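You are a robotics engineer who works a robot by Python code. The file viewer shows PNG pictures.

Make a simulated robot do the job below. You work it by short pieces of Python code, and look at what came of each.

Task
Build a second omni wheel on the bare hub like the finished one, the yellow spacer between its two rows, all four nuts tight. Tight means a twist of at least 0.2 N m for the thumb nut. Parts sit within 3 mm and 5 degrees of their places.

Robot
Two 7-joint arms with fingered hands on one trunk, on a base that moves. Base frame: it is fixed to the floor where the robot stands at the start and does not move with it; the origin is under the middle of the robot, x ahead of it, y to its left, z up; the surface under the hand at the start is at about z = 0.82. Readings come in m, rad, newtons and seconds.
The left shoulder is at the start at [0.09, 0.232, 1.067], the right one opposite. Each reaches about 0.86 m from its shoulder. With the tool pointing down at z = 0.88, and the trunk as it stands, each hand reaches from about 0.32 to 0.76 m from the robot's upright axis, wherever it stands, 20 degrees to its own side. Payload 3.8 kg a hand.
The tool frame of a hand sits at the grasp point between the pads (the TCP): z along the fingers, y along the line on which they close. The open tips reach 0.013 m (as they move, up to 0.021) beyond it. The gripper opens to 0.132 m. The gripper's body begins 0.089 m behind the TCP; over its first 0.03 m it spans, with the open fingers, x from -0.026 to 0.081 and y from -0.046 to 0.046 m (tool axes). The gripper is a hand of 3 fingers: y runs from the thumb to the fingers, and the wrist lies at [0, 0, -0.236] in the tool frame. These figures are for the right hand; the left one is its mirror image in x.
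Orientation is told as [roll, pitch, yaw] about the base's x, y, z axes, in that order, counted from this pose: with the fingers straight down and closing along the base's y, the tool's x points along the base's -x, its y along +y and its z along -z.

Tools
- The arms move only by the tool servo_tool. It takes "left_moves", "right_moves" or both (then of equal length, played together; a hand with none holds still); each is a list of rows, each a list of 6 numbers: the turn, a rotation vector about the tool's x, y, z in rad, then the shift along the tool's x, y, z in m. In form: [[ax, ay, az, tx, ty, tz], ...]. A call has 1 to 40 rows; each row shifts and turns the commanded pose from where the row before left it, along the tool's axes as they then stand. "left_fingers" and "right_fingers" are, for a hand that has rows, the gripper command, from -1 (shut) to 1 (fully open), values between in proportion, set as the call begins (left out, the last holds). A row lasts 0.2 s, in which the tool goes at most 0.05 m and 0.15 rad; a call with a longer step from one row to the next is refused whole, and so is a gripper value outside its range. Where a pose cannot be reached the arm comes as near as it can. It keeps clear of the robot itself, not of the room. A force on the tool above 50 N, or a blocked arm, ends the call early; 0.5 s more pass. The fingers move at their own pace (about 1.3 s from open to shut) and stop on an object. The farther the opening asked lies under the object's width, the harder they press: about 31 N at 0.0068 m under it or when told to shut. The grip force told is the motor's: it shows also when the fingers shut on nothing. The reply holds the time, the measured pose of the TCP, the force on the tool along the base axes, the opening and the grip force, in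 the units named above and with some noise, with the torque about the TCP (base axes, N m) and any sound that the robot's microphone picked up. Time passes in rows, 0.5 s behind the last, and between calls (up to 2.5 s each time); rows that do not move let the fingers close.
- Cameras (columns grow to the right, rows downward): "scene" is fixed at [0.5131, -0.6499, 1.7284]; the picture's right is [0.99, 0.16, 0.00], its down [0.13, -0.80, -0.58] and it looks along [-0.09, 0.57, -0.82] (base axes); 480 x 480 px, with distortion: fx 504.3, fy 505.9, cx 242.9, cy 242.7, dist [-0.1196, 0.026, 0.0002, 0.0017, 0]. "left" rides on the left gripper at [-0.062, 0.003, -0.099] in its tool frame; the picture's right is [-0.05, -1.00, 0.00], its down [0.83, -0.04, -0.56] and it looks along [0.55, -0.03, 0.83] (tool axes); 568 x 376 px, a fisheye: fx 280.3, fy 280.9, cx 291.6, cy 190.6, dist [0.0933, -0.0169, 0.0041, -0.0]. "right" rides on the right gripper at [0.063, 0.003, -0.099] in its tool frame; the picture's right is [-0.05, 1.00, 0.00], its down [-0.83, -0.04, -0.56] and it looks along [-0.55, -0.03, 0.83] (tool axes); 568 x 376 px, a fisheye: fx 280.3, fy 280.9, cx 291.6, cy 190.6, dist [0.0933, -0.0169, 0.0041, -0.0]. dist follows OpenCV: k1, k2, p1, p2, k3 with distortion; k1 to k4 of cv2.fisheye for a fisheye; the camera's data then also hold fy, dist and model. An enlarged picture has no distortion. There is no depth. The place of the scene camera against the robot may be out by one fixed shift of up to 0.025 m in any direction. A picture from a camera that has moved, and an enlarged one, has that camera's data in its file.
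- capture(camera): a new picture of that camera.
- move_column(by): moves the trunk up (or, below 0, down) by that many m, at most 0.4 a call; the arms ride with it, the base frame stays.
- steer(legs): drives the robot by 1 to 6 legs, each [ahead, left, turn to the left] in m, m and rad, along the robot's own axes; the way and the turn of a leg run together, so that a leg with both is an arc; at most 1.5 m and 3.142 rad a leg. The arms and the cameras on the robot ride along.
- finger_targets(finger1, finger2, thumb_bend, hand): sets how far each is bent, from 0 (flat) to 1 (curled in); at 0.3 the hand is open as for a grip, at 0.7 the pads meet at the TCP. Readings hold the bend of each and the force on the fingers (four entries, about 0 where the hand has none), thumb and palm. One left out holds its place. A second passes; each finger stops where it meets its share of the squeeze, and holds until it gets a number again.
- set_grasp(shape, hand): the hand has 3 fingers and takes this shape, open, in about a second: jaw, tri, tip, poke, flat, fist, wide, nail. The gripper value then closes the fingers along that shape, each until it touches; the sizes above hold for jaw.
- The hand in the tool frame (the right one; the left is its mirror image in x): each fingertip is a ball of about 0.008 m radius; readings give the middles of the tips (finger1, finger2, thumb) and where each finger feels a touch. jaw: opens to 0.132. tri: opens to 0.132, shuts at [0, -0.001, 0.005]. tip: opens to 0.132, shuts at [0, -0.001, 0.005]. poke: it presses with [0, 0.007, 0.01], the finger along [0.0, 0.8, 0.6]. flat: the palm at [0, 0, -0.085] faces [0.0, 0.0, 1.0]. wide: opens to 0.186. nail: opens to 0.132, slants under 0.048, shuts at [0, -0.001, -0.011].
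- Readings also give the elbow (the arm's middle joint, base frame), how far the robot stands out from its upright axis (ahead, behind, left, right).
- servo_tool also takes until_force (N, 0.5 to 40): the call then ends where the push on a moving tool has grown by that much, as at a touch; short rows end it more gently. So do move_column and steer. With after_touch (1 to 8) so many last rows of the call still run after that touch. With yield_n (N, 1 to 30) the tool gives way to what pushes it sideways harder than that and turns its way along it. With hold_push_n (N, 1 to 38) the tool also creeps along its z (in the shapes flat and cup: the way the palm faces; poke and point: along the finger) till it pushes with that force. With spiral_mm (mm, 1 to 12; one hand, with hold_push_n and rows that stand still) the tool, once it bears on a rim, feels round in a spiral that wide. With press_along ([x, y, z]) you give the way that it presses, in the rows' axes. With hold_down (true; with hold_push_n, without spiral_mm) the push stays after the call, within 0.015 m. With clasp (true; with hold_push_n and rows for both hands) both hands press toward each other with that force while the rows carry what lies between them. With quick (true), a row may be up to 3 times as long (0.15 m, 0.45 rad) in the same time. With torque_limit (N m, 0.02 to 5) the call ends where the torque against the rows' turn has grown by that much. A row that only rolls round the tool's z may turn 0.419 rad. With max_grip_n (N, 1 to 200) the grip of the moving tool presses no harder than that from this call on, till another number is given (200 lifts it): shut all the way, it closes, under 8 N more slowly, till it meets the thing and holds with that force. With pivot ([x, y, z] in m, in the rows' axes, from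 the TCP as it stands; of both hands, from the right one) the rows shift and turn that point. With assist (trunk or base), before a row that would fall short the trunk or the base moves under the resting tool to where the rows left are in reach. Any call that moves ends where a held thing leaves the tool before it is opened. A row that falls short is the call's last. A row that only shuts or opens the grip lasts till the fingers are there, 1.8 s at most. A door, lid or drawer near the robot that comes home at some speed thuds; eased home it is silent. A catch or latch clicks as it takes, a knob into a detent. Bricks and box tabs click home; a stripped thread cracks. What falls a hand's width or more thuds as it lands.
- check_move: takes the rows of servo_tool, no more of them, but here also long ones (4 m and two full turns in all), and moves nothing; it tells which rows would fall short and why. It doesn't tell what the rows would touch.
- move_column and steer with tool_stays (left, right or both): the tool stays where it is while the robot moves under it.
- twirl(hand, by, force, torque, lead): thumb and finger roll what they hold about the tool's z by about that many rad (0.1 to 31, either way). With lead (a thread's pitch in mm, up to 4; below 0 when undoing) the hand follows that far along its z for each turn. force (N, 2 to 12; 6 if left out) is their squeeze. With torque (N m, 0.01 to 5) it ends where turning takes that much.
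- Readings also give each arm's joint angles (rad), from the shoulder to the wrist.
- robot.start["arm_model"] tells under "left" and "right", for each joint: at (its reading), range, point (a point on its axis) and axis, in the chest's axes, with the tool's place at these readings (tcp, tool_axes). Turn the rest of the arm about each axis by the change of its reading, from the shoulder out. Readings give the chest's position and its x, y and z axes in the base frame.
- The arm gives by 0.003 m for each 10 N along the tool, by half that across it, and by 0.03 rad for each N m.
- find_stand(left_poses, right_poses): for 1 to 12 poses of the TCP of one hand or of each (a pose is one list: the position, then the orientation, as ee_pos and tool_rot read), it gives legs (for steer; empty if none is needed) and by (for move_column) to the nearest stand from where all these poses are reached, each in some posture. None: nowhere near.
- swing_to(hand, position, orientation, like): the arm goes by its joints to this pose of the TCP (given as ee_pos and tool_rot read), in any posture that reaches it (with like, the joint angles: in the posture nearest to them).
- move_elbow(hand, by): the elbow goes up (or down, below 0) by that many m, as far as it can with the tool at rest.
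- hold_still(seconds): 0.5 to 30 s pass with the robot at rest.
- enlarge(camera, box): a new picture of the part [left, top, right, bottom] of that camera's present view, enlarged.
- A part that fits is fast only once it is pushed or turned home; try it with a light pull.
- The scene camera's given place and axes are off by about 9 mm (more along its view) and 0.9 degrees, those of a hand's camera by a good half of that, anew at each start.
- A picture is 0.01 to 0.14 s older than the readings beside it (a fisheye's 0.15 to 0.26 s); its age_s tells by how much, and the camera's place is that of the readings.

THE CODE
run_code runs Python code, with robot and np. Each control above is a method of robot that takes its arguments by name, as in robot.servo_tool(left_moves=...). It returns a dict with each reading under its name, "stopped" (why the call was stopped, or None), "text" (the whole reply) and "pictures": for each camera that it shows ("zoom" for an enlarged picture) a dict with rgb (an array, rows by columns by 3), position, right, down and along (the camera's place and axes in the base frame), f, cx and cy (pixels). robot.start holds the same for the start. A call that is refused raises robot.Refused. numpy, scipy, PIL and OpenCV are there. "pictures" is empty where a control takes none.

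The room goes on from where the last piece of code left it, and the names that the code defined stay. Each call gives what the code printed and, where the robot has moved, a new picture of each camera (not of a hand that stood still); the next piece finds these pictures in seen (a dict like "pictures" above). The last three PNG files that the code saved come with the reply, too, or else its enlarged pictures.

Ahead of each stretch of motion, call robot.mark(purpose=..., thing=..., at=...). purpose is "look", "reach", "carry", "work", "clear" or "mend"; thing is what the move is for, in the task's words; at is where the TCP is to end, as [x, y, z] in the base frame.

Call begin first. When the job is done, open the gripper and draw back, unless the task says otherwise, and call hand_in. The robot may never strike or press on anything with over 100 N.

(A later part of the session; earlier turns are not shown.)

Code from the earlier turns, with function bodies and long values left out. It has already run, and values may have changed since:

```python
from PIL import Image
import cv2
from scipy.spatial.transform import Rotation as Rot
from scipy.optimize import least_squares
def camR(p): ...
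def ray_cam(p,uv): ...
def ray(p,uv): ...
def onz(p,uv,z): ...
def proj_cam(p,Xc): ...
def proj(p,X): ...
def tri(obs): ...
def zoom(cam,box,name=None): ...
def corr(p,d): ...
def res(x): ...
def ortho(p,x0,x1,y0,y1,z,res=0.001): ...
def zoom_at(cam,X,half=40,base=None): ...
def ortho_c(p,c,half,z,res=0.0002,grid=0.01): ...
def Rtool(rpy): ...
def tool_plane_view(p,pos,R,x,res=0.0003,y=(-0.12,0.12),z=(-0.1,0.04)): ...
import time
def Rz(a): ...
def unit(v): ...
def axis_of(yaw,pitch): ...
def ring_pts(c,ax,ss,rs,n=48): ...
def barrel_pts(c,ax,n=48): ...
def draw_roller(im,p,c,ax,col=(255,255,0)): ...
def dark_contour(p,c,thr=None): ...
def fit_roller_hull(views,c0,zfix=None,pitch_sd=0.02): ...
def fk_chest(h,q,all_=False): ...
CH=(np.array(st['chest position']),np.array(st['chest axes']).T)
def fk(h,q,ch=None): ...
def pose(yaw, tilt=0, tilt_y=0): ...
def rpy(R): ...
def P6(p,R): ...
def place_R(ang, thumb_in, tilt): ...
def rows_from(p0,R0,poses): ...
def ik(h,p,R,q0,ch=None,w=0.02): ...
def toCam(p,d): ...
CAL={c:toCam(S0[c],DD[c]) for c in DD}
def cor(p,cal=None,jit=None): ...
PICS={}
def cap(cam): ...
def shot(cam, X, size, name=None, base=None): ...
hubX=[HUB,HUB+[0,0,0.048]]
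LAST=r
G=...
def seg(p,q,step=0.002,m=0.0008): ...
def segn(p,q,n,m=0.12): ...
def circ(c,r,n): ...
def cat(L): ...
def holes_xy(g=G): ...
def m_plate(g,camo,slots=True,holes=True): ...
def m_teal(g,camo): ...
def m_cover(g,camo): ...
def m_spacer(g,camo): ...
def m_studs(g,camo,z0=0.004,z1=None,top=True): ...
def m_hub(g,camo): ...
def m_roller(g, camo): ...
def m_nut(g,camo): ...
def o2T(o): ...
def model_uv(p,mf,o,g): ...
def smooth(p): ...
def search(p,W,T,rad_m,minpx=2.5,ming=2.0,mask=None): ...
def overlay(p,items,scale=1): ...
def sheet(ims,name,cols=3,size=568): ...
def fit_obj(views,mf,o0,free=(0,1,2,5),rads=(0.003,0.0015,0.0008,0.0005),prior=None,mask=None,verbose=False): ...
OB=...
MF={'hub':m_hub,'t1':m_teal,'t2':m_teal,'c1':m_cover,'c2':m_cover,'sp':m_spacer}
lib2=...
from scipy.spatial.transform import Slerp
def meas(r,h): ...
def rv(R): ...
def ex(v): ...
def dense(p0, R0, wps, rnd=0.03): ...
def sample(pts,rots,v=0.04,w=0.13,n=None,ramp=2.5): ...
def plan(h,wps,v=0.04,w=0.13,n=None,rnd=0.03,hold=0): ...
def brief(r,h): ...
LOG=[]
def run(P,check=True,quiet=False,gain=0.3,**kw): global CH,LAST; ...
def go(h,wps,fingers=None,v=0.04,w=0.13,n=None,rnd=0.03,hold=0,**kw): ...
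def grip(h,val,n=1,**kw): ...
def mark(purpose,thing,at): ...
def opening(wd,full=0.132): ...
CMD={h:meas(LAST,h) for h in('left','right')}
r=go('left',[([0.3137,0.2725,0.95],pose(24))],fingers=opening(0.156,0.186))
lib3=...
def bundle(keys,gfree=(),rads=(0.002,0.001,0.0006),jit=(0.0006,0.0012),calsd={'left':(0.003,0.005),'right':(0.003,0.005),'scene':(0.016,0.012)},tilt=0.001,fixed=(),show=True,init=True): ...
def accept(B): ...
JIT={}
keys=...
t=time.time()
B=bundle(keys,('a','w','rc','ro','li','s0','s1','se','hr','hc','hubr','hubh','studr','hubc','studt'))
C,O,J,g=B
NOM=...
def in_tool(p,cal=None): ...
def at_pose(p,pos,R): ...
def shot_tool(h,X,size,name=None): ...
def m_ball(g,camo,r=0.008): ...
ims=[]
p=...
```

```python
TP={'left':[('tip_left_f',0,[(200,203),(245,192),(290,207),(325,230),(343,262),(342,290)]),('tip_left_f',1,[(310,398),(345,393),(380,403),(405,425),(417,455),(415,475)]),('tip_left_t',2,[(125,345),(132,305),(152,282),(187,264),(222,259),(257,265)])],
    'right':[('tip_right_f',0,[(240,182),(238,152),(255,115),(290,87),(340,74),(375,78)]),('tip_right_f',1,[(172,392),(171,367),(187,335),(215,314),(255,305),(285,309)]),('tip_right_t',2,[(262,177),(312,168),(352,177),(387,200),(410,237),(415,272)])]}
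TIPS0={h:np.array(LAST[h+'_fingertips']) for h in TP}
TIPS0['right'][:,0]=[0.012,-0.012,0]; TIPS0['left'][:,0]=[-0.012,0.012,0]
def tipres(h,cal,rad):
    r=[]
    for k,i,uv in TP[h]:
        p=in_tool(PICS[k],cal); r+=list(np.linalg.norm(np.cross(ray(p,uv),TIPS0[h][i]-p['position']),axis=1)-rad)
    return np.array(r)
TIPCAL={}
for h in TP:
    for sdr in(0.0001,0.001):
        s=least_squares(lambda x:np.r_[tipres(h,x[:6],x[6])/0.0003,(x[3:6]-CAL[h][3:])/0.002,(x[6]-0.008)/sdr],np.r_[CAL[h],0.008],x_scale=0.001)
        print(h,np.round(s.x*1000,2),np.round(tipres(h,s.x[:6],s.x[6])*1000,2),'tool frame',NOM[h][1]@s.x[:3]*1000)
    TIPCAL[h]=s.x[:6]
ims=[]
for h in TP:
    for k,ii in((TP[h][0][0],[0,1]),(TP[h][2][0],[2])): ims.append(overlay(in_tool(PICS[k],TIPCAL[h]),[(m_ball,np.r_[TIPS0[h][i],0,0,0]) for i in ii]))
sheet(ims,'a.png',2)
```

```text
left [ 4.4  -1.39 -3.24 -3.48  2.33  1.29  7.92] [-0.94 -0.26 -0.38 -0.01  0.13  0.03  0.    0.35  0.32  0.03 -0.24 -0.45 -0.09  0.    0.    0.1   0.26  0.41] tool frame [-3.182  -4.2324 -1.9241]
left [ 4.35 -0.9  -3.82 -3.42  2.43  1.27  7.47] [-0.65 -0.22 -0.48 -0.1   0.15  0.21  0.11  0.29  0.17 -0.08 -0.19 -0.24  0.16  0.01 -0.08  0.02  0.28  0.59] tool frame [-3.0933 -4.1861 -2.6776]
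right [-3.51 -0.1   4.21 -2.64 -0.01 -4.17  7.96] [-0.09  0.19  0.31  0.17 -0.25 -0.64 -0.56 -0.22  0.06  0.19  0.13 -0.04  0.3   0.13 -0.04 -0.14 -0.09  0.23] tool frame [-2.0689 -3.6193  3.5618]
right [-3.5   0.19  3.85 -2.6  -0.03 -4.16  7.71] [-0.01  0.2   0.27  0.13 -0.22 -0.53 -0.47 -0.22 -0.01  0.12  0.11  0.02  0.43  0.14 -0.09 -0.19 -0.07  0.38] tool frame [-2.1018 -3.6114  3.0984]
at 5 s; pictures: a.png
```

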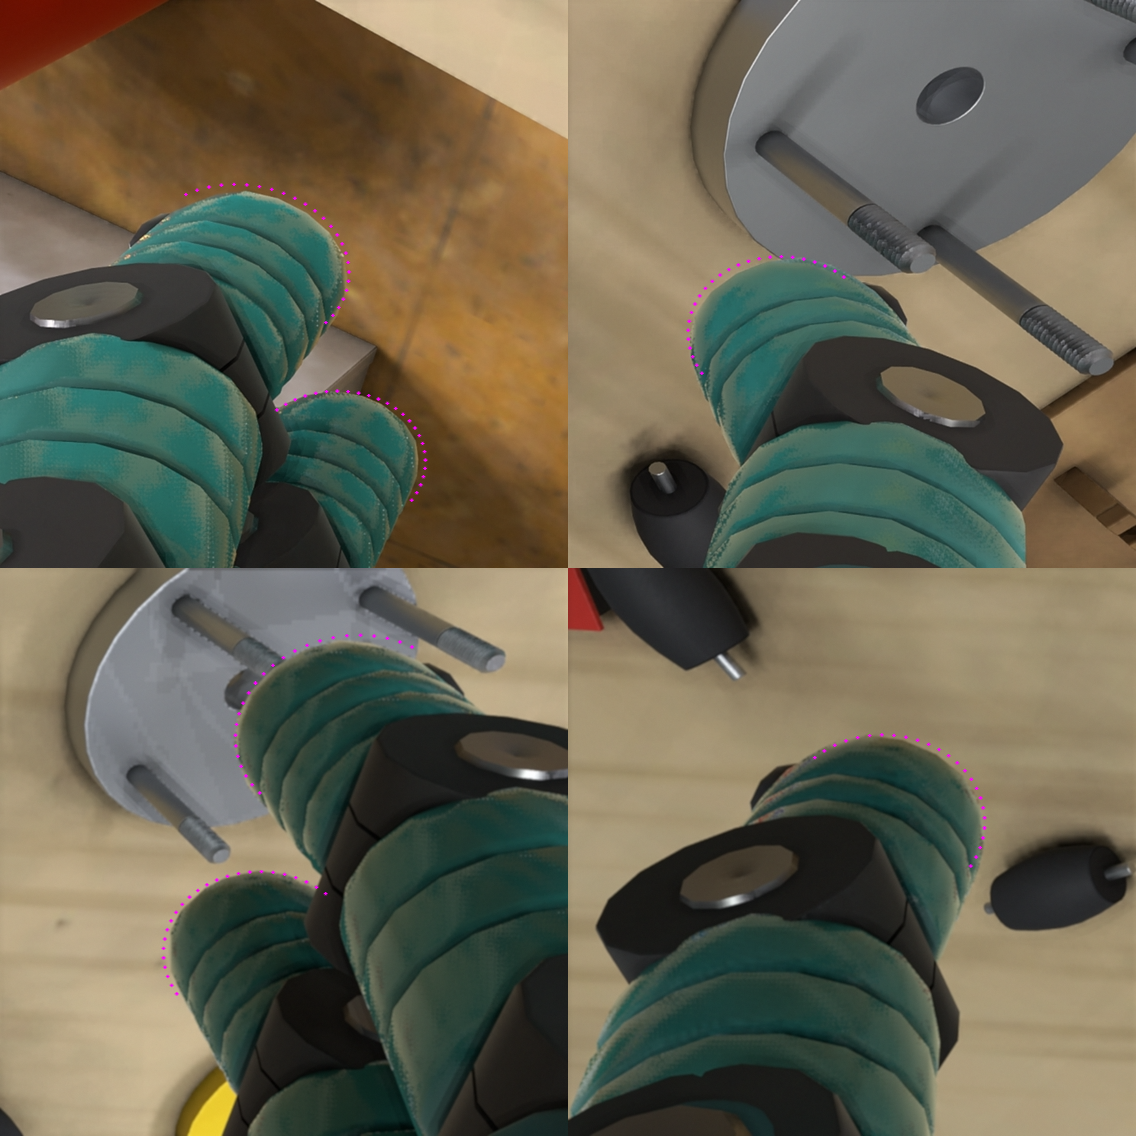

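```python
lib3=lib3.replace("for c in cams: r.append(C[c]/np.repeat(calsd[c],3))","for c in cams: r.append(C[c]/np.repeat(calsd[c],3))\n            for c in cams:\n                if c in TP: r.append(tipres(c,C[c],0.0077)/0.0009)")
exec(lib3); open('lib3.py','w').write(lib3)
for h in TP: CAL[h][:3]=TIPCAL[h][:3]
JIT={}
OB['hub'][:3]+=[0.001,-0.003,0.0]; OB['t1'][:3]+=[0.001,-0.003,0]; OB['t2'][:3]+=[0.001,-0.003,0]
keys=['0_hub_left','0_hub_right','1_hub_scene','0_t1_left','1_t1_scene','0_t2_left','0_t2_scene','2_t1_left','2_t2_left','2_hub_left']
B=bundle(keys); accept(B)
for n in('c1','c2','sp'):
    k='0_%s_scene'%n; OB[n],_=fit_obj([cor(PICS[k])],MF[n],OB[n],(0,1,5),rads=(0.008,0.005,0.003,0.0015,0.0008),verbose=True)
    OB[n],_=fit_obj([cor(PICS[k])],MF[n],OB[n],(0,1,2,5),rads=(0.001,0.0008),verbose=True)
o,_=fit_obj([in_tool(PICS['2_t1_left'])],m_teal,np.r_[CMD['left'][1].T@(OB['t1'][:3]-CMD['left'][0]),Rot.from_matrix(CMD['left'][1].T@Rz(OB['t1'][5])).as_euler('xyz')],range(6),verbose=True)
print(CMD['left'][0], CMD['left'][0]+CMD['left'][1]@o[:3])
```

```text
0_hub_left 46 med px 1.05 mm/px 0.23
   0_hub_right 208 med px 0.21 mm/px 0.36
   1_hub_scene 209 med px 0.14 mm/px 0.38
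   0_t1_left 138 med px 0.93 mm/px 0.35
   1_t1_scene 370 med px 0.10 mm/px 0.42
   0_t2_left 180 med px 0.84 mm/px 0.50
   0_t2_scene 370 med px 0.12 mm/px 0.46
   2_t1_left 130 med px 0.87 mm/px 0.30
   2_t2_left 144 med px 0.91 mm/px 0.30
   2_hub_left 110 med px 0.88 mm/px 0.29
left [ 4.27  0.08 -4.02] [ 0.43   0.3   -0.293] sd [0.46 0.35 0.51] [0.09 0.09 0.1 ]
right [-2.96  0.02  4.02] [-0.127 -0.139 -0.224] sd [0.45 0.38 0.56] [0.11 0.12 0.11]
scene [-11.44   1.97   8.14] [0.762 1.029 0.966] sd [1.75 1.07 1.05] [0.05 0.08 0.09]
hub [0.3723 0.0823 0.8336] [-0.0349  0.0255 -0.1793]
t1 [0.3161 0.27   0.8387] [ 0.0001  0.0387 83.8996]
t2 [0.3351 0.4306 0.8388] [-0.0012  0.0372 82.7835]
('0', 'left') [-0.85  0.13  0.14] [-0.016 -0.035 -0.01 ]
('0', 'right') [ 0.16 -0.75  0.27] [ 0.013  0.002 -0.011]
('2', 'left') [ 1.23  0.25 -0.68] [ 0.032  0.067 -0.062]
{}
[0.495  0.3519 0.8341] [-0.0037  0.0059 72.6464] [(274, 274, 0.16)]
[0.495  0.3543 0.832 ] [-0.0037  0.0059 72.6449] [(274, 274, 0.07)]
[0.6821 0.3232 0.8341] [ 0.0082  0.0091 58.2777] [(72, 274, 1.21)]
[0.6796 0.3114 0.845 ] [ 0.0082  0.0091 58.0721] [(89, 274, 0.96)]
[0.542  0.1581 0.826 ] [ 0.0012 -0.0014 61.2303] [(128, 128, 0.16)]
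[0.542  0.1594 0.8246] [ 0.0012 -0.0014 61.2244] [(128, 128, 0.15)]
[-0.0027 -0.0022  0.1088] [174.7251  -0.6354 118.6881] [(68, 370, 0.87)]
[0.3127 0.2725 0.95  ] [0.3159 0.2716 0.8411]
at 5 s; pictures: none, as the robot has not moved
```

```python
lib4=r'''
def coarse(p,mf,o,rad=0.008,yaws=(0,),free=(0,1),mask=None):
    im=cv2.GaussianBlur(smooth(p),(0,0),1.2); gx=cv2.Sobel(im,cv2.CV_32F,1,0)/8; gy=cv2.Sobel(im,cv2.CV_32F,0,1)/8
    H,Wd=im.shape[:2]; best=None
    for dy in yaws:
        oo=np.array(o,float); oo[5]+=np.radians(dy)
        W,T=model_uv(p,mf,oo,G); uv=proj(p,W); t=proj(p,W+T*1e-4)-uv; t/=np.linalg.norm(t,axis=1,keepdims=True)+1e-12; n=np.c_[-t[:,1],t[:,0]]
        if mask is not None: k=~mask(p,W,uv); uv=uv[k]; n=n[k]
        sc=np.median((W-p['position'])@p['along'])/p['f']; R=int(min(rad/sc,90))
        GX=np.pad(gx,((2*R,2*R),(2*R,2*R),(0,0))); GY=np.pad(gy,((2*R,2*R),(2*R,2*R),(0,0))); S=np.zeros((2*R+1,2*R+1))
        for (u,v),nn in zip(np.round(uv).astype(int),n):
            if -R<=u<Wd+R and -R<=v<H+R:
                a=GX[v+R:v+3*R+1,u+R:u+3*R+1]; b=GY[v+R:v+3*R+1,u+R:u+3*R+1]
                S+=np.clip(np.linalg.norm(a*nn[0]+b*nn[1],axis=2)-np.linalg.norm(b*nn[0]-a*nn[1],axis=2),0,4)
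        j=np.unravel_index(S.argmax(),S.shape)
        if best is None or S[j]>best[0]: best=(S[j],oo,np.array([j[1]-R,j[0]-R]))
    _,oo,d=best; tgt=proj(p,oo[:3])[0]+d; dr=ray(p,tgt)[0]
    if free==(0,1): oo[:3]=onz(p,tgt,oo[2])
    else: oo[:3]=p['position']+dr*np.linalg.norm(oo[:3]-p['position'])
    return oo
'''
exec(lib4); open('lib4.py','w').write(lib4)
lib3=lib3.replace("o,_=fit_obj([p],MF[n],o,(0,1,2,5),rads=(0.004,0.002,0.001),prior=[0.01,0.01,0.002,0.05])","o,_=fit_obj([p],MF[n],coarse(p,MF[n],o),range(6),rads=(0.002,0.001,0.0007),prior=[0.01,0.01,0.01,0.02,0.02,0.05])")
exec(lib3); open('lib3.py','w').write(lib3)
CAL['left'][3:]=np.radians([-0.176,0.2,-0.235]); JIT={}
B=bundle(keys); accept(B)
OB['c2'][:3]=[0.684,0.327,0.833]; OB['c1'][2]=0.833
for n in('c1','c2','sp'):
    k='0_%s_scene'%n; p=cor(PICS[k]); OB[n],_=fit_obj([p],MF[n],coarse(p,MF[n],OB[n],yaws=(-2,0,2)),(0,1,2,5),verbose=True)
def to_tool(h,o,pr=None):
    p,R=pr or CMD[h]; c,Ro=o2T(o); return np.r_[R.T@(c-p),Rot.from_matrix(R.T@Ro).as_euler('xyz')]
p=at_pose(PICS['2_t1_left'],*CMD['left'])
o,_=fit_obj([p],m_teal,coarse(p,m_teal,OB['t1']),range(6),verbose=True)
```

```text
0_hub_left 123 med px 0.26 mm/px 0.23
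   0_hub_right 208 med px 0.20 mm/px 0.36
   1_hub_scene 210 med px 0.15 mm/px 0.38
   0_t1_left 370 med px 0.09 mm/px 0.34
   1_t1_scene 370 med px 0.08 mm/px 0.42
   0_t2_left 370 med px 0.13 mm/px 0.49
   0_t2_scene 370 med px 0.11 mm/px 0.46
   2_t1_left 370 med px 0.12 mm/px 0.30
   2_t2_left 268 med px 0.13 mm/px 0.29
   2_hub_left 207 med px 0.25 mm/px 0.29
left [ 4.48 -0.88 -3.34] [-0.162  0.072 -0.021] sd [0.43 0.32 0.5 ] [0.07 0.08 0.09]
right [-2.86 -0.    4.24] [-0.179 -0.203 -0.079] sd [0.44 0.37 0.56] [0.11 0.11 0.11]
scene [-9.84  3.82  9.38] [0.852 1.048 0.965] sd [1.66 0.96 1.01] [0.04 0.07 0.09]
hub [0.3743 0.0823 0.8338] [-0.0083  0.0094 -0.3095]
t1 [0.3179 0.2711 0.8379] [-0.0039 -0.0084 83.8991]
t2 [0.3369 0.4322 0.8379] [ 0.0084  0.0128 82.7307]
('0', 'left') [-1.48 -0.03  0.11] [-0.082 -0.091 -0.129]
('0', 'right') [ 0.08 -0.18  0.51] [-0.006 -0.007  0.012]
('2', 'left') [ 1.38  0.96 -0.14] [0.047 0.089 0.098]
{}
[0.4969 0.3544 0.8322] [-0.0037  0.0059 72.6365] [(274, 274, 0.06)]
[0.6869 0.3301 0.8267] [ 0.0082  0.0091 60.8935] [(69, 274, 1.15)]
[0.5439 0.1597 0.8244] [ 0.0012 -0.0014 61.2144] [(128, 128, 0.13)]
[0.3196 0.2706 0.8366] [-0.1599 -0.1275 83.887 ] [(370, 370, 0.13)]
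at 5 s; pictures: none, as the robot has not moved
```

```python
def on_x(p,uv,x):
    d=ray(p,uv)[0]; return p['position']+d*(x-p['position'][0])/d[0]
for k,uv,x,h,i in[('tip_left_f',(88,302),-0.012,'left',0),('tip_left_t',(362,393),0,'left',2),('tip_right_f',(520,187),0.012,'right',0),('tip_right_t',(172,307),0,'right',2)]:
    for hw in(0.009,0.011):
        J=on_x(in_tool(PICS[k]),uv,x+(hw if h=='right' else -hw)); d=TIPS0[h][i]-J; print(k,hw,J,'len',np.hypot(d[1],d[2]),'lean out deg',np.degrees(np.arctan2(d[1],d[2]))*np.sign(J[1]))
p=cor(PICS['0_c2_scene']); Image.fromarray(p['rgb']).save('a.png')
q=shot('scene',OB['c2'][:3],0.075,'2_c2_scene')
print(proj(cor(q),OB['c2'][:3]))
```

```text
tip_left_f 0.009 [-0.021   0.0784 -0.0258] len 0.025368034437783002 lean out deg 17.943659490203228
tip_left_f 0.011 [-0.023   0.0748 -0.0293] len 0.029834355630439166 lean out deg 22.504758994685453
tip_left_t 0.009 [-0.009  -0.0835 -0.0239] len 0.02181722482545513 lean out deg 9.839824739096152
tip_left_t 0.011 [-0.011  -0.0805 -0.0267] len 0.025160948129220893 lean out deg 15.384553650287124
tip_right_f 0.009 [ 0.021   0.0683 -0.0197] len 0.025007986444436896 lean out deg 12.700712970068063
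tip_right_f 0.011 [ 0.023   0.0648 -0.0236] len 0.029672557135691256 lean out deg 17.614191654341475
tip_right_t 0.009 [ 0.009  -0.0712 -0.0172] len 0.021657343587773156 lean out deg 9.576257590924053
tip_right_t 0.011 [ 0.011  -0.0684 -0.0202] len 0.025253699319243945 lean out deg 14.706645545561624
[[234.1489 236.4878]]
at 5 s; pictures: a.png
```

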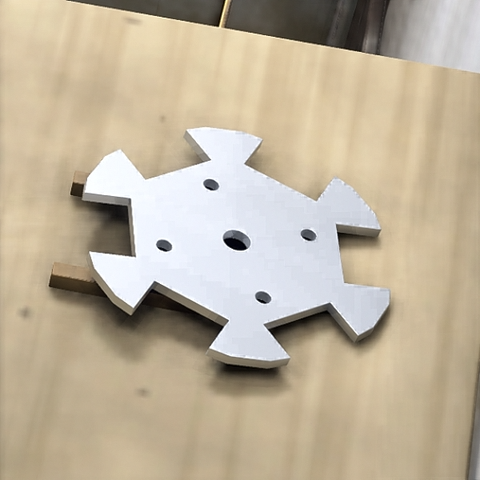

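```python
tg=np.array([o[0],o[1],0.8350])
mark('reach','teal seat plate',tg)
r=go('left',[(tg+[0,0,0.04],pose(23.9)),(tg,pose(23.9))],v=0.03)
def see(h,name,o0,mf=None,size=0.075,free=range(6),key=None,yaws=(0,),rad=0.006,prior=None,mask=None,X=None,verbose=True,docoarse=True):
    mf=mf or MF[name]
    p=shot(h,o0[:3] if X is None else X,size,key); q=at_pose(p,*CMD[h])
    o,info=fit_obj([q],mf,coarse(q,mf,o0,rad,yaws,mask=mask) if docoarse else o0,free,rads=(0.002,0.001,0.0006,0.0004),verbose=verbose,prior=prior,mask=mask)
    return o,q
o1,q=see('left','t1',o,key='3_t1_left'); print('in tool',to_tool('left',o1)[:3])
sheet([overlay(q,[(m_teal,o1)])],'a.png',1)
```

```text
left t=6.6 stop=None pos=[0.319  0.2719 0.8373] rot=[ 0.2  0.2 23.9] F=[0.5, 0.1, -0.2] T=[0.05, -0.02, 0.03] w=0.1557 grip=0.1
   q=[2.016, 1.344, -1.398, 2.26, -1.447, 1.433, 0.209] tips=[[-0.012, 0.0862, -0.0017], [0.012, 0.0858, -0.0018], [-0.0001, -0.0872, -0.0024]] ff=[0.0, 0.0, 0.1, 0.0, 0.1, 0.1]
   left joints allow a turn about the tool's z of: [3.142, -2.793]
   rows 6 err mm [-0.6  1.3  2.3] deg [0.14 0.25 0.05]
[0.3182 0.2686 0.8385] [-0.3739  0.0841 83.972 ] [(368, 370, 0.18)]
in tool [ 0.0021 -0.0017 -0.0028]
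at 7 s; pictures: scene, left, a.png
```

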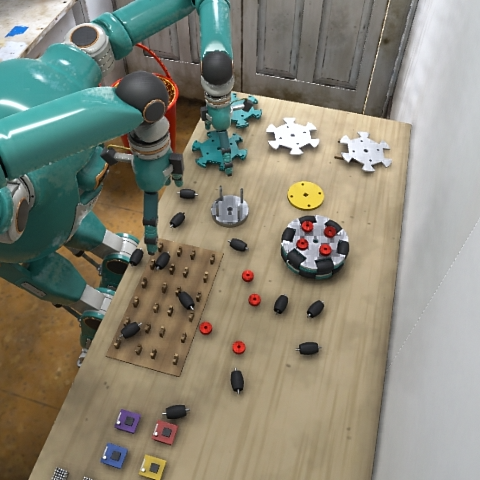

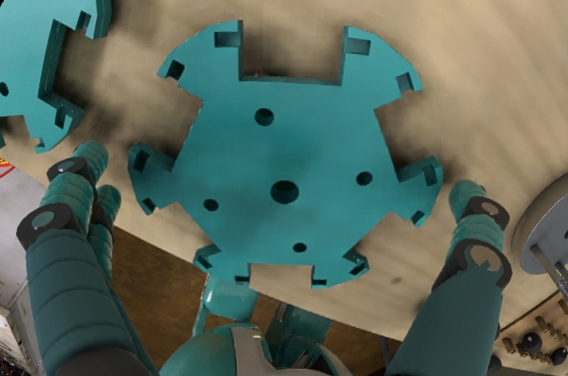

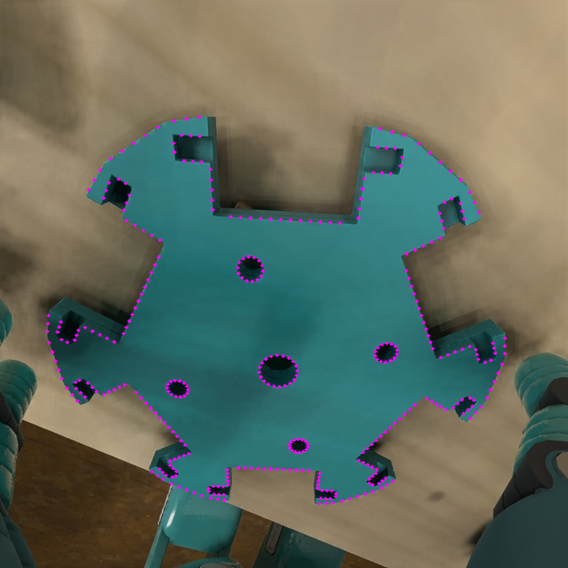

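```python
p,R=CMD['left']; tg=p+R@np.array([0.0021,-0.0011,0.0])
mark('reach','teal seat plate',tg)
r=go('left',[(tg,R)],fingers=opening(0.125,0.186),hold=4,max_grip_n=14)
o1,q=see('left','t1',o1); print('in tool',to_tool('left',o1)[:3])
```

```text
left t=7.9 stop=None pos=[0.3185 0.2695 0.837 ] rot=[-0.1  0.  23.8] F=[-0.8, 0.9, 4.0] T=[-0.11, -0.02, -0.02] w=0.1342 grip=13.8
   q=[2.016, 1.34, -1.395, 2.262, -1.447, 1.433, 0.216] tips=[[-0.0119, 0.0753, 0.0043], [0.0122, 0.0754, 0.0038], [0.0006, -0.0768, 0.0029]] ff=[7.7, 8.5, 0.0, 0.0, 15.2, 0.1]
   left joints allow a turn about the tool's z of: [3.142, -2.793]
   rows 5 err mm [0.5 0.3 1.3] deg [-0.09 -0.1  -0.08]
[0.3173 0.2688 0.8386] [-0.2642 -0.0261 83.7829] [(360, 370, 0.18)]
in tool [ 0.0009 -0.0001 -0.0026]
at 8 s; pictures: scene, left, 407_zoom.png
```

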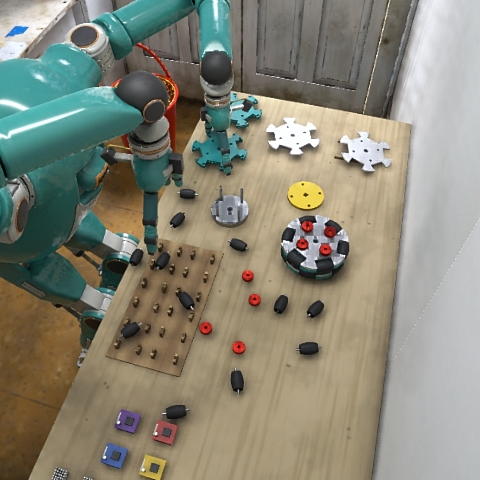

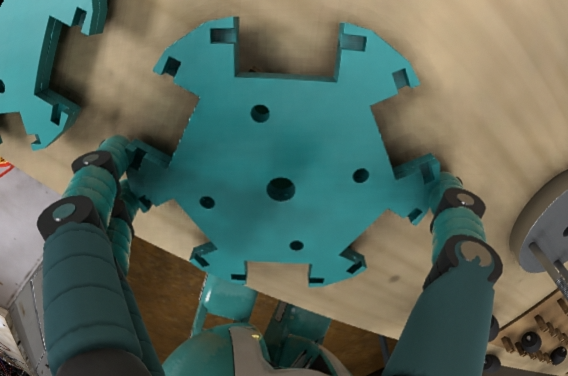

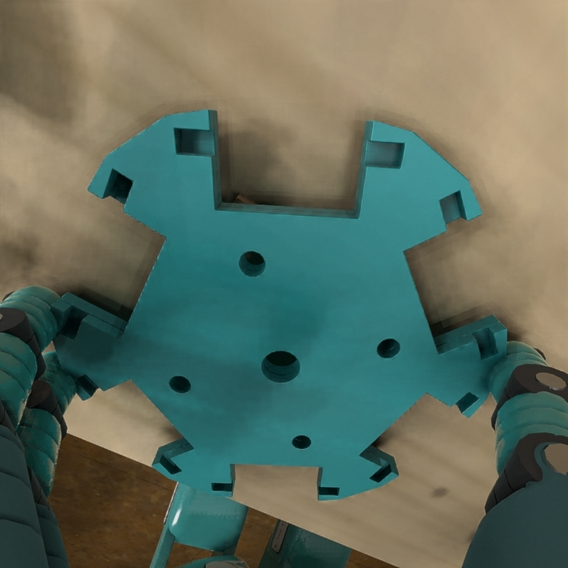

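```python
def T_of(o): return o2T(o)
def o_of(c,R): return np.r_[c,Rot.from_matrix(R).as_euler('xyz')]
def rel(h,o):
    p,R=CMD[h]; c,Ro=o2T(o); return R.T@(c-p),R.T@Ro
def tool_for(held,c,Ro):
    R=Ro@held[1].T; return np.array(c)-R@held[0],R
def obj_now(h,held):
    p,R=CMD[h]; return o_of(p+R@held[0],R@held[1])
HELD=rel('left',o1)
hub=OB['hub']; ztop=hub[2]+G['hubh']
tp,tR=tool_for(HELD,[hub[0],hub[1],ztop+0.008+0.009],Rz(hub[5]))
p,R=CMD['left']
mark('carry','teal seat plate',tp)
r=go('left',[([p[0],p[1],0.915],R),([tp[0],tp[1],0.915],tR),(tp,tR)],v=0.03,w=0.12,rnd=0.025)
o1,q=see('left','t1',obj_now('left',HELD)); print('in tool',to_tool('left',o1)[:3],HELD[0])
```

```text
left t=11.9 stop=None pos=[0.3752 0.0805 0.8938] rot=[  0.2   0.5 -60.1] F=[-0.4, -0.6, -0.4] T=[0.01, -0.03, 0.0] w=0.1329 grip=13.4
   q=[2.155, 0.714, -1.286, 1.714, -1.403, 1.623, -1.133] tips=[[-0.0119, 0.0753, 0.0043], [0.0117, 0.0757, 0.0043], [0.0006, -0.0768, 0.0029]] ff=[7.4, 8.5, 0.0, 0.0, 14.8, 0.1]
   left joints allow a turn about the tool's z of: [1.745, -4.189]
   rows 18 err mm [ 0.4 -1.1 -1.8] deg [0.17 0.06 0.1 ]
[0.3741 0.0817 0.8957] [ 0.2409 -0.6801 -0.3071] [(359, 370, 0.21)]
in tool [ 0.0008 -0.0005 -0.0007] [ 0.0009 -0.0001 -0.0026]
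at 12 s; pictures: scene, left, 412_zoom.png
```

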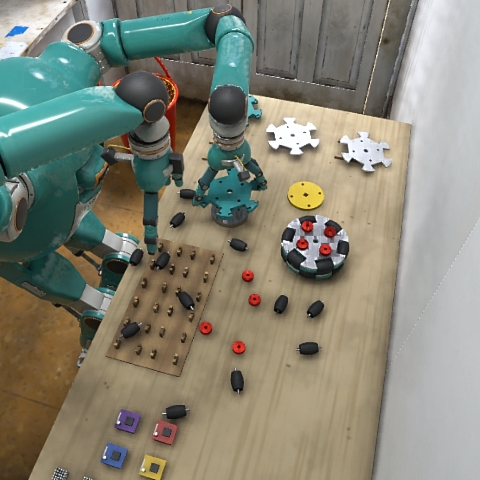

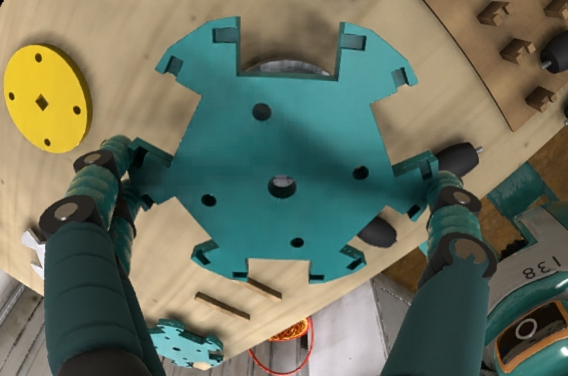

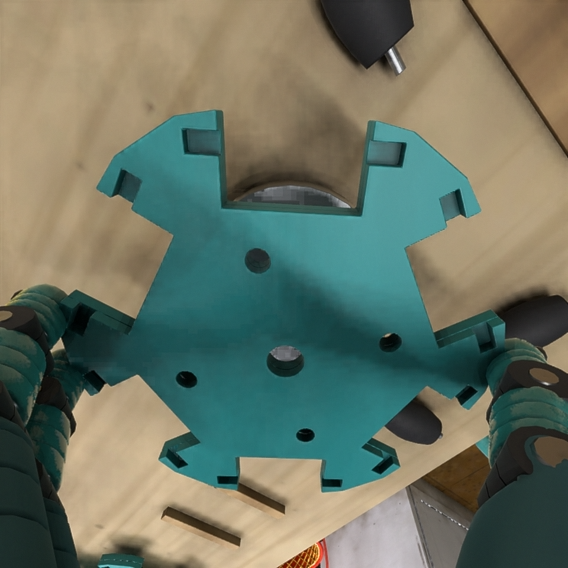

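```python
lib5=r'''
from matplotlib.path import Path as _Path
def plate_poly(g=G,grow=0.0):
    th=np.pi/6; pts=[]
    for k in range(6):
        K=[[g['rc']+grow,-g['w']+grow],[g['a']+grow,-g['w']+grow],[g['a']+grow,g['w']-grow],[g['rc']+grow,g['w']-grow]]+[[(g['ro']+grow)*np.cos(th+s*g['li']),(g['ro']+grow)*np.sin(th+s*g['li'])] for s in(-1,1)]
        pts+=list(np.array(K)@Rz(k*np.pi/3)[:2,:2].T)
    return np.array(pts,np.float32)
def inpoly(poly,xy): return np.array([cv2.pointPolygonTest(poly,(float(a),float(b)),False)>=0 for a,b in xy])
def occl(p,W,o,kind,th=0.008):
    c,R=o2T(o); C=R.T@(p['position']-c); Q=(W-c)@R; m=np.zeros(len(W),bool)
    if kind=='roller':
        t=np.linspace(0,1,400)[None,200:,None]; X=C+(Q[:,None]-C)*t; s=np.abs(X[...,0]); rr=np.hypot(X[...,1],X[...,2])
        return (((s<0.0175)&(rr<0.0125-0.0028*(s/0.017)**2))|((s<0.0255)&(rr<0.0025))).any(1)
    for z in(0,-th/2,-th):
        t=(z-C[2])/(Q[:,2]-C[2]); X=(C+(Q-C)*t[:,None])[:,:2]
        ins=inpoly(plate_poly(grow=0.0006),X) if kind=='plate' else np.hypot(*X.T)<(G['spr'] if kind=='disc' else G['nutr'])+0.0008
        m|=ins&(t<1)&(t>0)
    return m
def joint(views,objs,rads=(0.0015,0.001,0.0006,0.0004),show=True,extra=None):
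    # views: list of (picture, jitter key, (sd_pos,sd_rot), [object names]); objs: name -> dict(mf,o,sd(6),occ=[(name,kind,th)])
    names=list(objs); jk=sorted({v[1] for v in views}); jsd={v[1]:np.repeat(v[2],3) for v in views}
    x=np.r_[np.concatenate([objs[n]['o'] for n in names]),np.zeros(6*len(jk))]; x0=x.copy()
    sd=np.r_[np.concatenate([objs[n]['sd'] for n in names]),np.concatenate([jsd[k] for k in jk])]
    def parts(x): B=x.reshape(-1,6); return dict(zip(names,B[:len(names)])),dict(zip(jk,B[len(names):]))
    for rad in rads:
        O,J=parts(x); M=[]
        for p,k,_,ns in views:
            pp=cor(p,J[k])
            for n in ns:
                oc=objs[n].get('occ',[]); um=objs[n].get('mask')
                def mask(p_,W,uv):
                    m=np.zeros(len(W),bool)
                    for n2,kind,th in oc: m|=occl(p_,W,O[n2] if isinstance(n2,str) else n2,kind,th)
                    if um: m|=um(p_,W,uv)
                    return m
                M.append((p,k,n)+search(pp,*model_uv(pp,objs[n]['mf'],O[n],G),rad,mask=mask))
        def f(x,rep=False):
            O,J=parts(x); r=[]
            for p,k,n,q,nn,ok,sc in M:
                pp=cor(p,J[k]); e=((proj(pp,model_uv(pp,objs[n]['mf'],O[n],G)[0])-q)*nn).sum(1)[ok]; s=max(0.6,rad/5/sc)
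                if rep: print('  ',k,n,'%d/%d'%((np.abs(e)<1).sum(),len(e)),'med %.2f'%(np.median(np.abs(e)) if len(e) else -1),'mm/px %.2f'%(sc*1000))
                r.append(np.sign(e)*np.sqrt(np.log1p((e/s)**2))*0.7)
            r.append((x-x0)/sd)
            if extra: r.append(extra(O))
            return np.concatenate(r)
        s=least_squares(f,x,x_scale=np.minimum(sd,np.tile([.001]*3+[.01]*3,len(sd)//6)),max_nfev=8); x=s.x
    O,J=parts(x); cov=np.linalg.inv(s.jac.T@s.jac)
    if show:
        f(x,True)
        for i,n in enumerate(names): print(n,O[n][:3],np.round(np.degrees(O[n][3:]),2))
        for k in jk: print('jit',k,np.round(J[k][:3]*1000,2),np.round(np.degrees(J[k][3:]),2))
        if len(names)>1:
            D=np.zeros((3,len(x))); D[:,:3]=np.eye(3); D[:,6:9]=-np.eye(3); print('sd of difference mm',np.round(np.sqrt(np.diag(D@cov@D.T))*1000,2))
    ims=[overlay(cor(p,J[k]),[(objs[n]['mf'],O[n],[(255,0,255),(255,255,0),(0,255,0)][names.index(n)%3]) for n in ns]) for p,k,_,ns in views]
    return O,J,ims
'''
lib5=lib5.replace("from matplotlib.path import Path as _Path\n","")
open('lib5.py','w').write(lib5); exec(lib5)
CMD['right']=meas(LAST,'right')
pl=at_pose(shot('left',o1[:3],0.075,'4_t1_left'),*CMD['left'])
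ps=cor(shot('scene',[hub[:3],o1[:3]],0.07,'4_t1_scene')); pr=cor(shot('right',[hub[:3],o1[:3]],0.07,'4_t1_right'))
pl2=at_pose(shot('left',OB['sp'][:3],0.05,'4_sp_left'),*CMD['left'])
for p_ in(ps,pr):
    oo,_=fit_obj([p_],m_teal,coarse(p_,m_teal,o1,0.005),(0,1,5),verbose=True)
views=[(pl,'L',(0.001,0.003),['pl','hub']),(ps,'S',(1e-5,1e-5),['pl','hub']),(cor(PICS['1_hub_scene']),'S',(1e-5,1e-5),['hub0']),(pr,'R',(0.001,0.002),['pl','hub'])]
objs={'pl':dict(mf=m_teal,o=o1,sd=[.003]*3+[.02]*3),'hub':dict(mf=m_hub,o=hub,sd=[.0005]*3+[.001,.001,.003],occ=[('pl','plate',0.008)]),'hub0':dict(mf=m_hub,o=hub,sd=[.0005]*3+[.001,.001,.003])}
O,J,ims=joint(views,objs,rads=(0.003,0.002,0.001,0.0006,0.0004),extra=lambda O:(O['hub']-O['hub0'])/1e-5)
sheet(ims,'a.png',2)
```

```text
[0.375  0.0814 0.8957] [ 0.2409 -0.6801 -0.2129] [(281, 370, 0.34)]
[0.3777 0.081  0.8957] [ 0.2409 -0.6801 -0.256 ] [(139, 370, 0.59)]
   L pl 357/368 med 0.21 mm/px 0.32
   L hub 7/10 med 0.36 mm/px 0.42
   S pl 287/315 med 0.17 mm/px 0.37
   S hub 59/63 med 0.45 mm/px 0.38
   S hub0 204/210 med 0.18 mm/px 0.38
   R pl 76/186 med 1.22 mm/px 0.33
   R hub 14/26 med 0.99 mm/px 0.37
pl [0.3749 0.082  0.8951] [ 0.5  -0.55 -0.2 ]
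hub [0.3743 0.0824 0.8336] [-0.    0.01 -0.31]
hub0 [0.3743 0.0824 0.8337] [-0.    0.01 -0.31]
jit L [-0.87 -1.02  0.34] [-0.24  0.03 -0.11]
jit R [-1.71 -0.36 -1.6 ] [-0.01  0.09  0.07]
jit S [ 0. -0.  0.] [0. 0. 0.]
sd of difference mm [0.05 0.14 0.17]
at 12 s; pictures: a.png
```

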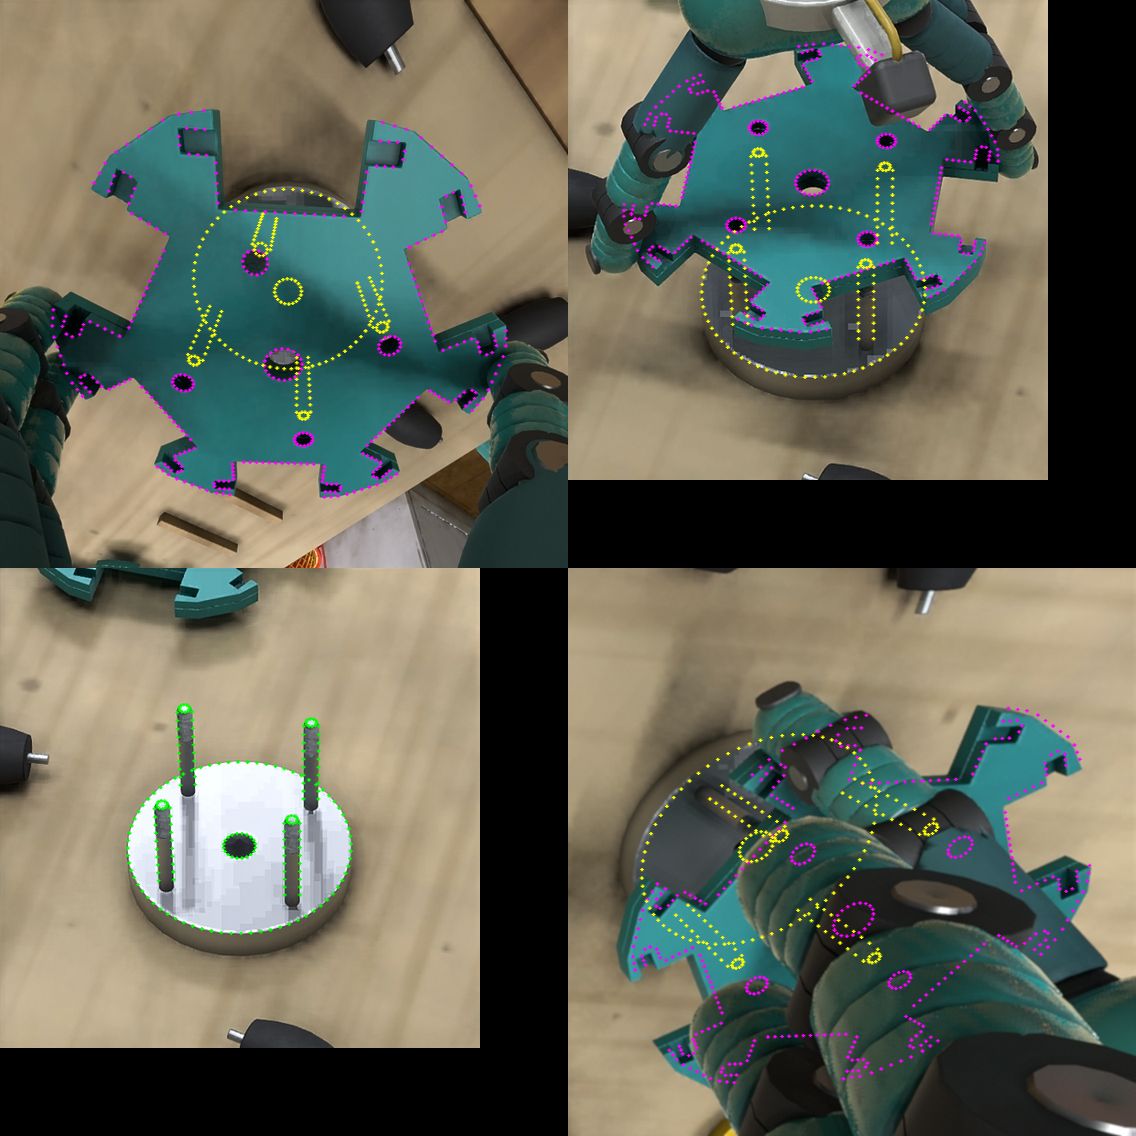

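```python
O,J,ims=joint(views[:3],objs,rads=(0.002,0.001,0.0006,0.0004),extra=lambda O:(O['hub']-O['hub0'])/1e-5)
def shift_to(h,o_now,c,Ro):
    # tool pose that takes the held thing from its measured pose to (c,Ro)
    p,R=CMD[h]; cn,Rn=o2T(o_now); D=Ro@Rn.T
    return np.array(c)+D@(p-cn),D@R
hb=O['hub']
a=shift_to('left',O['pl'],[hb[0],hb[1],O['pl'][2]-0.003],Rz(hb[5])); b=shift_to('left',O['pl'],[hb[0],hb[1],hb[2]+0.008-0.001],Rz(hb[5]))
mark('carry','teal seat plate',b[0])
ps_=[a]+[(a[0]+(b[0]-a[0])*s,b[1]) for s in np.linspace(0,1,14)[1:]]
r=run({'left':ps_},until_force=5)
```

```text
L pl 357/368 med 0.20 mm/px 0.32
   L hub 7/10 med 0.36 mm/px 0.42
   S pl 287/315 med 0.17 mm/px 0.37
   S hub 59/63 med 0.43 mm/px 0.38
   S hub0 204/210 med 0.17 mm/px 0.38
pl [0.3749 0.0818 0.8953] [ 0.51 -0.58 -0.21]
hub [0.3743 0.0823 0.8337] [-0.    0.01 -0.31]
hub0 [0.3743 0.0823 0.8337] [-0.    0.01 -0.31]
jit L [-0.73 -1.05  0.12] [-0.24 -0.   -0.11]
jit S [-0. -0. -0.] [ 0. -0. -0.]
sd of difference mm [0.05 0.17 0.22]
left t=13.1 stop=stopped in row 4 (left hand): the force on the tool changed by as much as was asked; the commanded pose now lies on the row's line, as far along as the tool got pos=[0.3744 0.0823 0.8913] rot=[ -0.5   0.2 -60. ] F=[-0.3, 0.7, 1.3] T=[-0.01, 0.01, -0.01] w=0.1329 grip=13.8
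   q=[2.143, 0.721, -1.281, 1.721, -1.403, 1.614, -1.136] tips=[[-0.0119, 0.0753, 0.0043], [0.0117, 0.0757, 0.0043], [0.0006, -0.0768, 0.0029]] ff=[7.6, 8.6, 0.0, 0.0, 14.8, 0.0]
   left joints allow a turn about the tool's z of: [1.745, -4.189] | stopped in row 4 (left hand): the force on the tool changed by as much as was asked; the commanded pose now lies on the row's line, as far along as the tool got
   rows 14 err mm [ 0.1  0.5 50.8] deg [ 0.04 -0.08  0.28]
at 13 s; pictures: scene
```

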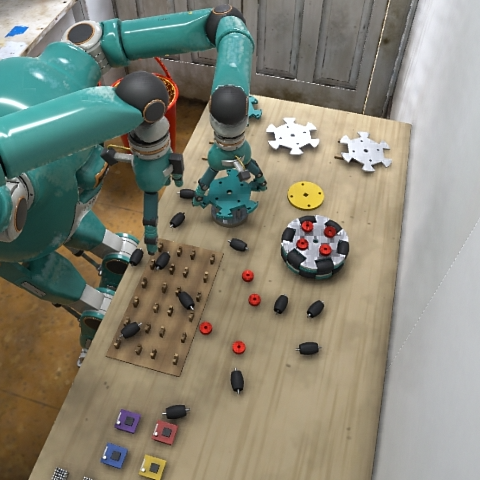

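```python
def plate_vs_hub(mf,o,th,extra_views=()):
    pl=at_pose(shot('left',o[:3],0.075),*CMD['left']); ps=cor(shot('scene',[hub[:3],o[:3]],0.07))
    o,_=fit_obj([pl],mf,coarse(pl,mf,o,0.004),range(6),rads=(0.002,0.001,0.0006))
    views=[(pl,'L',(0.0015,0.004),['pl','hub']),(ps,'S',(1e-5,1e-5),['pl','hub'])]
    objs={'pl':dict(mf=mf,o=o,sd=[.003]*3+[.02]*3),'hub':dict(mf=m_hub,o=hub,sd=[.0003,.0003,.00001,.0001,.0001,.003],occ=[('pl','plate',th)])}
    return joint(views,objs,rads=(0.003,0.002,0.001,0.0006,0.0004))+(views,)
HELD=(np.array([0.0008,-0.0005,-0.0007]),HELD[1])
O,J,ims,vw=plate_vs_hub(m_teal,obj_now('left',HELD),0.008)
print('in tool',to_tool('left',O['pl']))
hh=holes_xy(); c,Rp=o2T(O['pl'])
z=[shot('left',c+Rp@h_,0.008) for h_ in hh]
sheet(ims+[q['rgb'] for q in z],'a.png',3)
# thickness of the plate from the other seat plate
def m_teal_bottom(g,camo): return m_plate(g,camo,False,False)
p=cor(PICS['2_t2_left'],jit=JIT[('2','left')]); ims=[]
for th in(0.008,0.010): ims.append(overlay(p,[(m_teal_bottom,OB['t2']-[0,0,th,0,0,0])]))
sheet(ims,'b.png',2)
```

```text
L pl 356/367 med 0.22 mm/px 0.32
   L hub 12/13 med 0.23 mm/px 0.40
   S pl 290/314 med 0.15 mm/px 0.37
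   S hub 56/58 med 0.23 mm/px 0.38
pl [0.3741 0.0839 0.8912] [-0.01 -0.11 -0.14]
hub [0.3744 0.0821 0.8338] [-0.01  0.01 -0.26]
jit L [-0.9  -0.45  1.19] [-0.21 -0.09 -0.07]
jit S [-0. -0.  0.] [ 0. -0. -0.]
sd of difference mm [0.07 0.13 0.19]
in tool [ 0.0016  0.0005  0.0001 -3.1398  0.0113  2.097 ]
at 13 s; pictures: a.png, b.png
```

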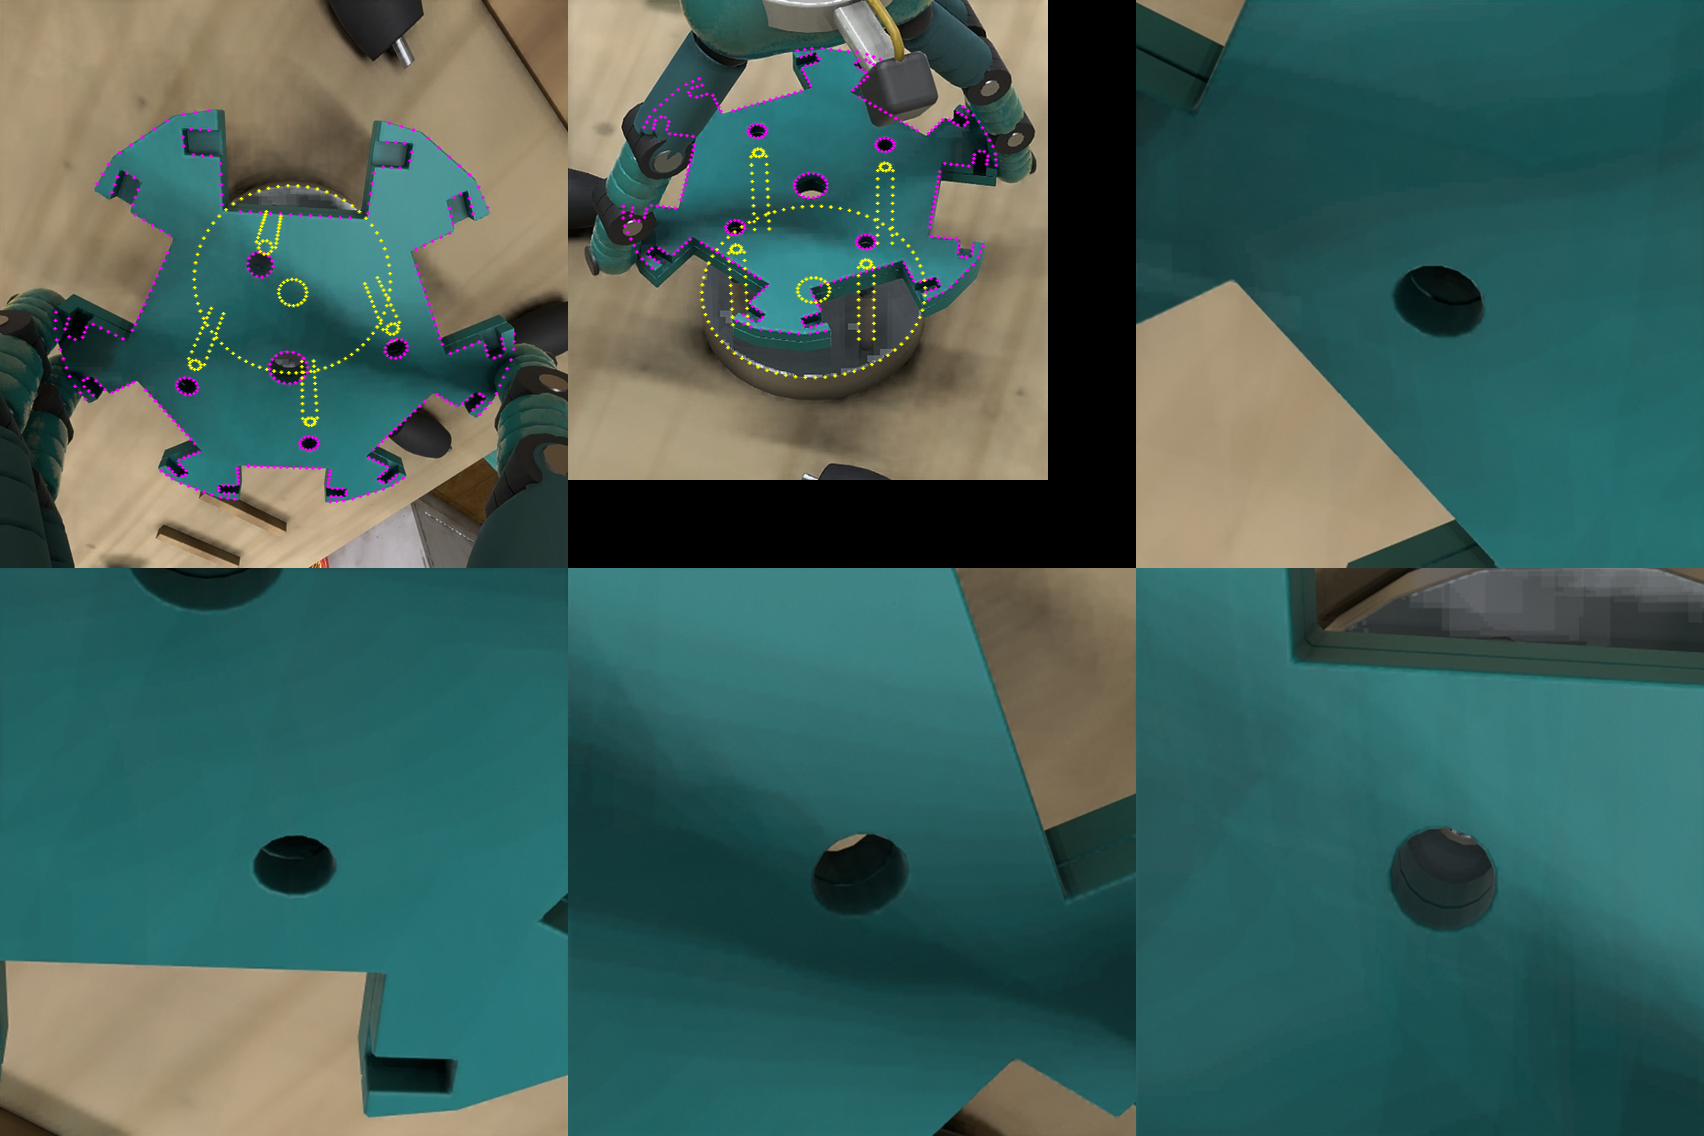

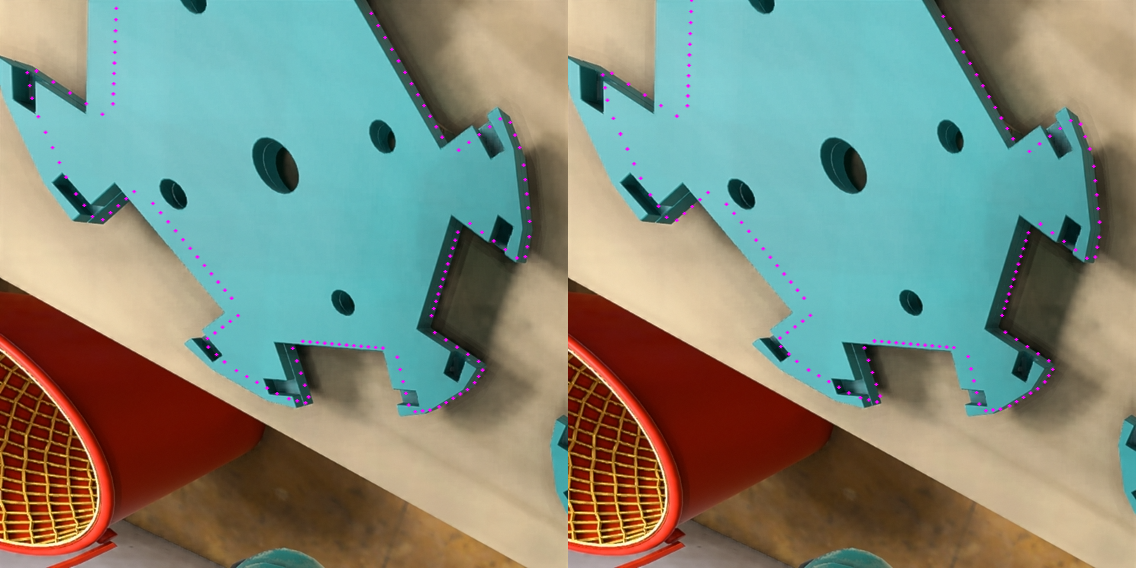

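```python
TH=0.010
hb=O['hub']
a=shift_to('left',O['pl'],[hb[0],hb[1],O['pl'][2]+0.0006],Rz(hb[5]))
print(a[0]-CMD['left'][0])
mark('carry','teal seat plate',a[0])
r=run({'left':[a]},gain=0)
O,J,ims,vw=plate_vs_hub(m_teal,obj_now('left',HELD),TH)
```

```text
[ 0.0004 -0.0018  0.0006]
left t=13.6 stop=None pos=[0.3747 0.0806 0.891 ] rot=[ -0.5   0.2 -60. ] F=[0.3, -0.5, -1.0] T=[0.03, -0.01, -0.05] w=0.1329 grip=14.0
   q=[2.145, 0.714, -1.283, 1.716, -1.405, 1.614, -1.134] tips=[[-0.0119, 0.0753, 0.0043], [0.0117, 0.0757, 0.0043], [0.0006, -0.0768, 0.0029]] ff=[7.5, 8.4, 0.0, 0.1, 14.7, 0.1]
   left joints allow a turn about the tool's z of: [1.745, -4.189]
   rows 1 err mm [-0.1  0.1 -0.9] deg [-0.01 -0.11  0.13]
   L pl 356/366 med 0.21 mm/px 0.32
   L hub 4/7 med 0.42 mm/px 0.41
   S pl 292/321 med 0.16 mm/px 0.37
   S hub 48/52 med 0.45 mm/px 0.38
pl [0.3745 0.0803 0.892 ] [-0.14 -0.16 -0.16]
hub [0.3744 0.0822 0.8338] [-0.01  0.01 -0.3 ]
jit L [-0.13 -1.2   0.06] [-0.04 -0.03 -0.11]
jit S [-0. -0. -0.] [ 0. -0.  0.]
sd of difference mm [0.09 0.21 0.27]
at 14 s; pictures: scene, 440_zoom.png, 442_zoom.png
```

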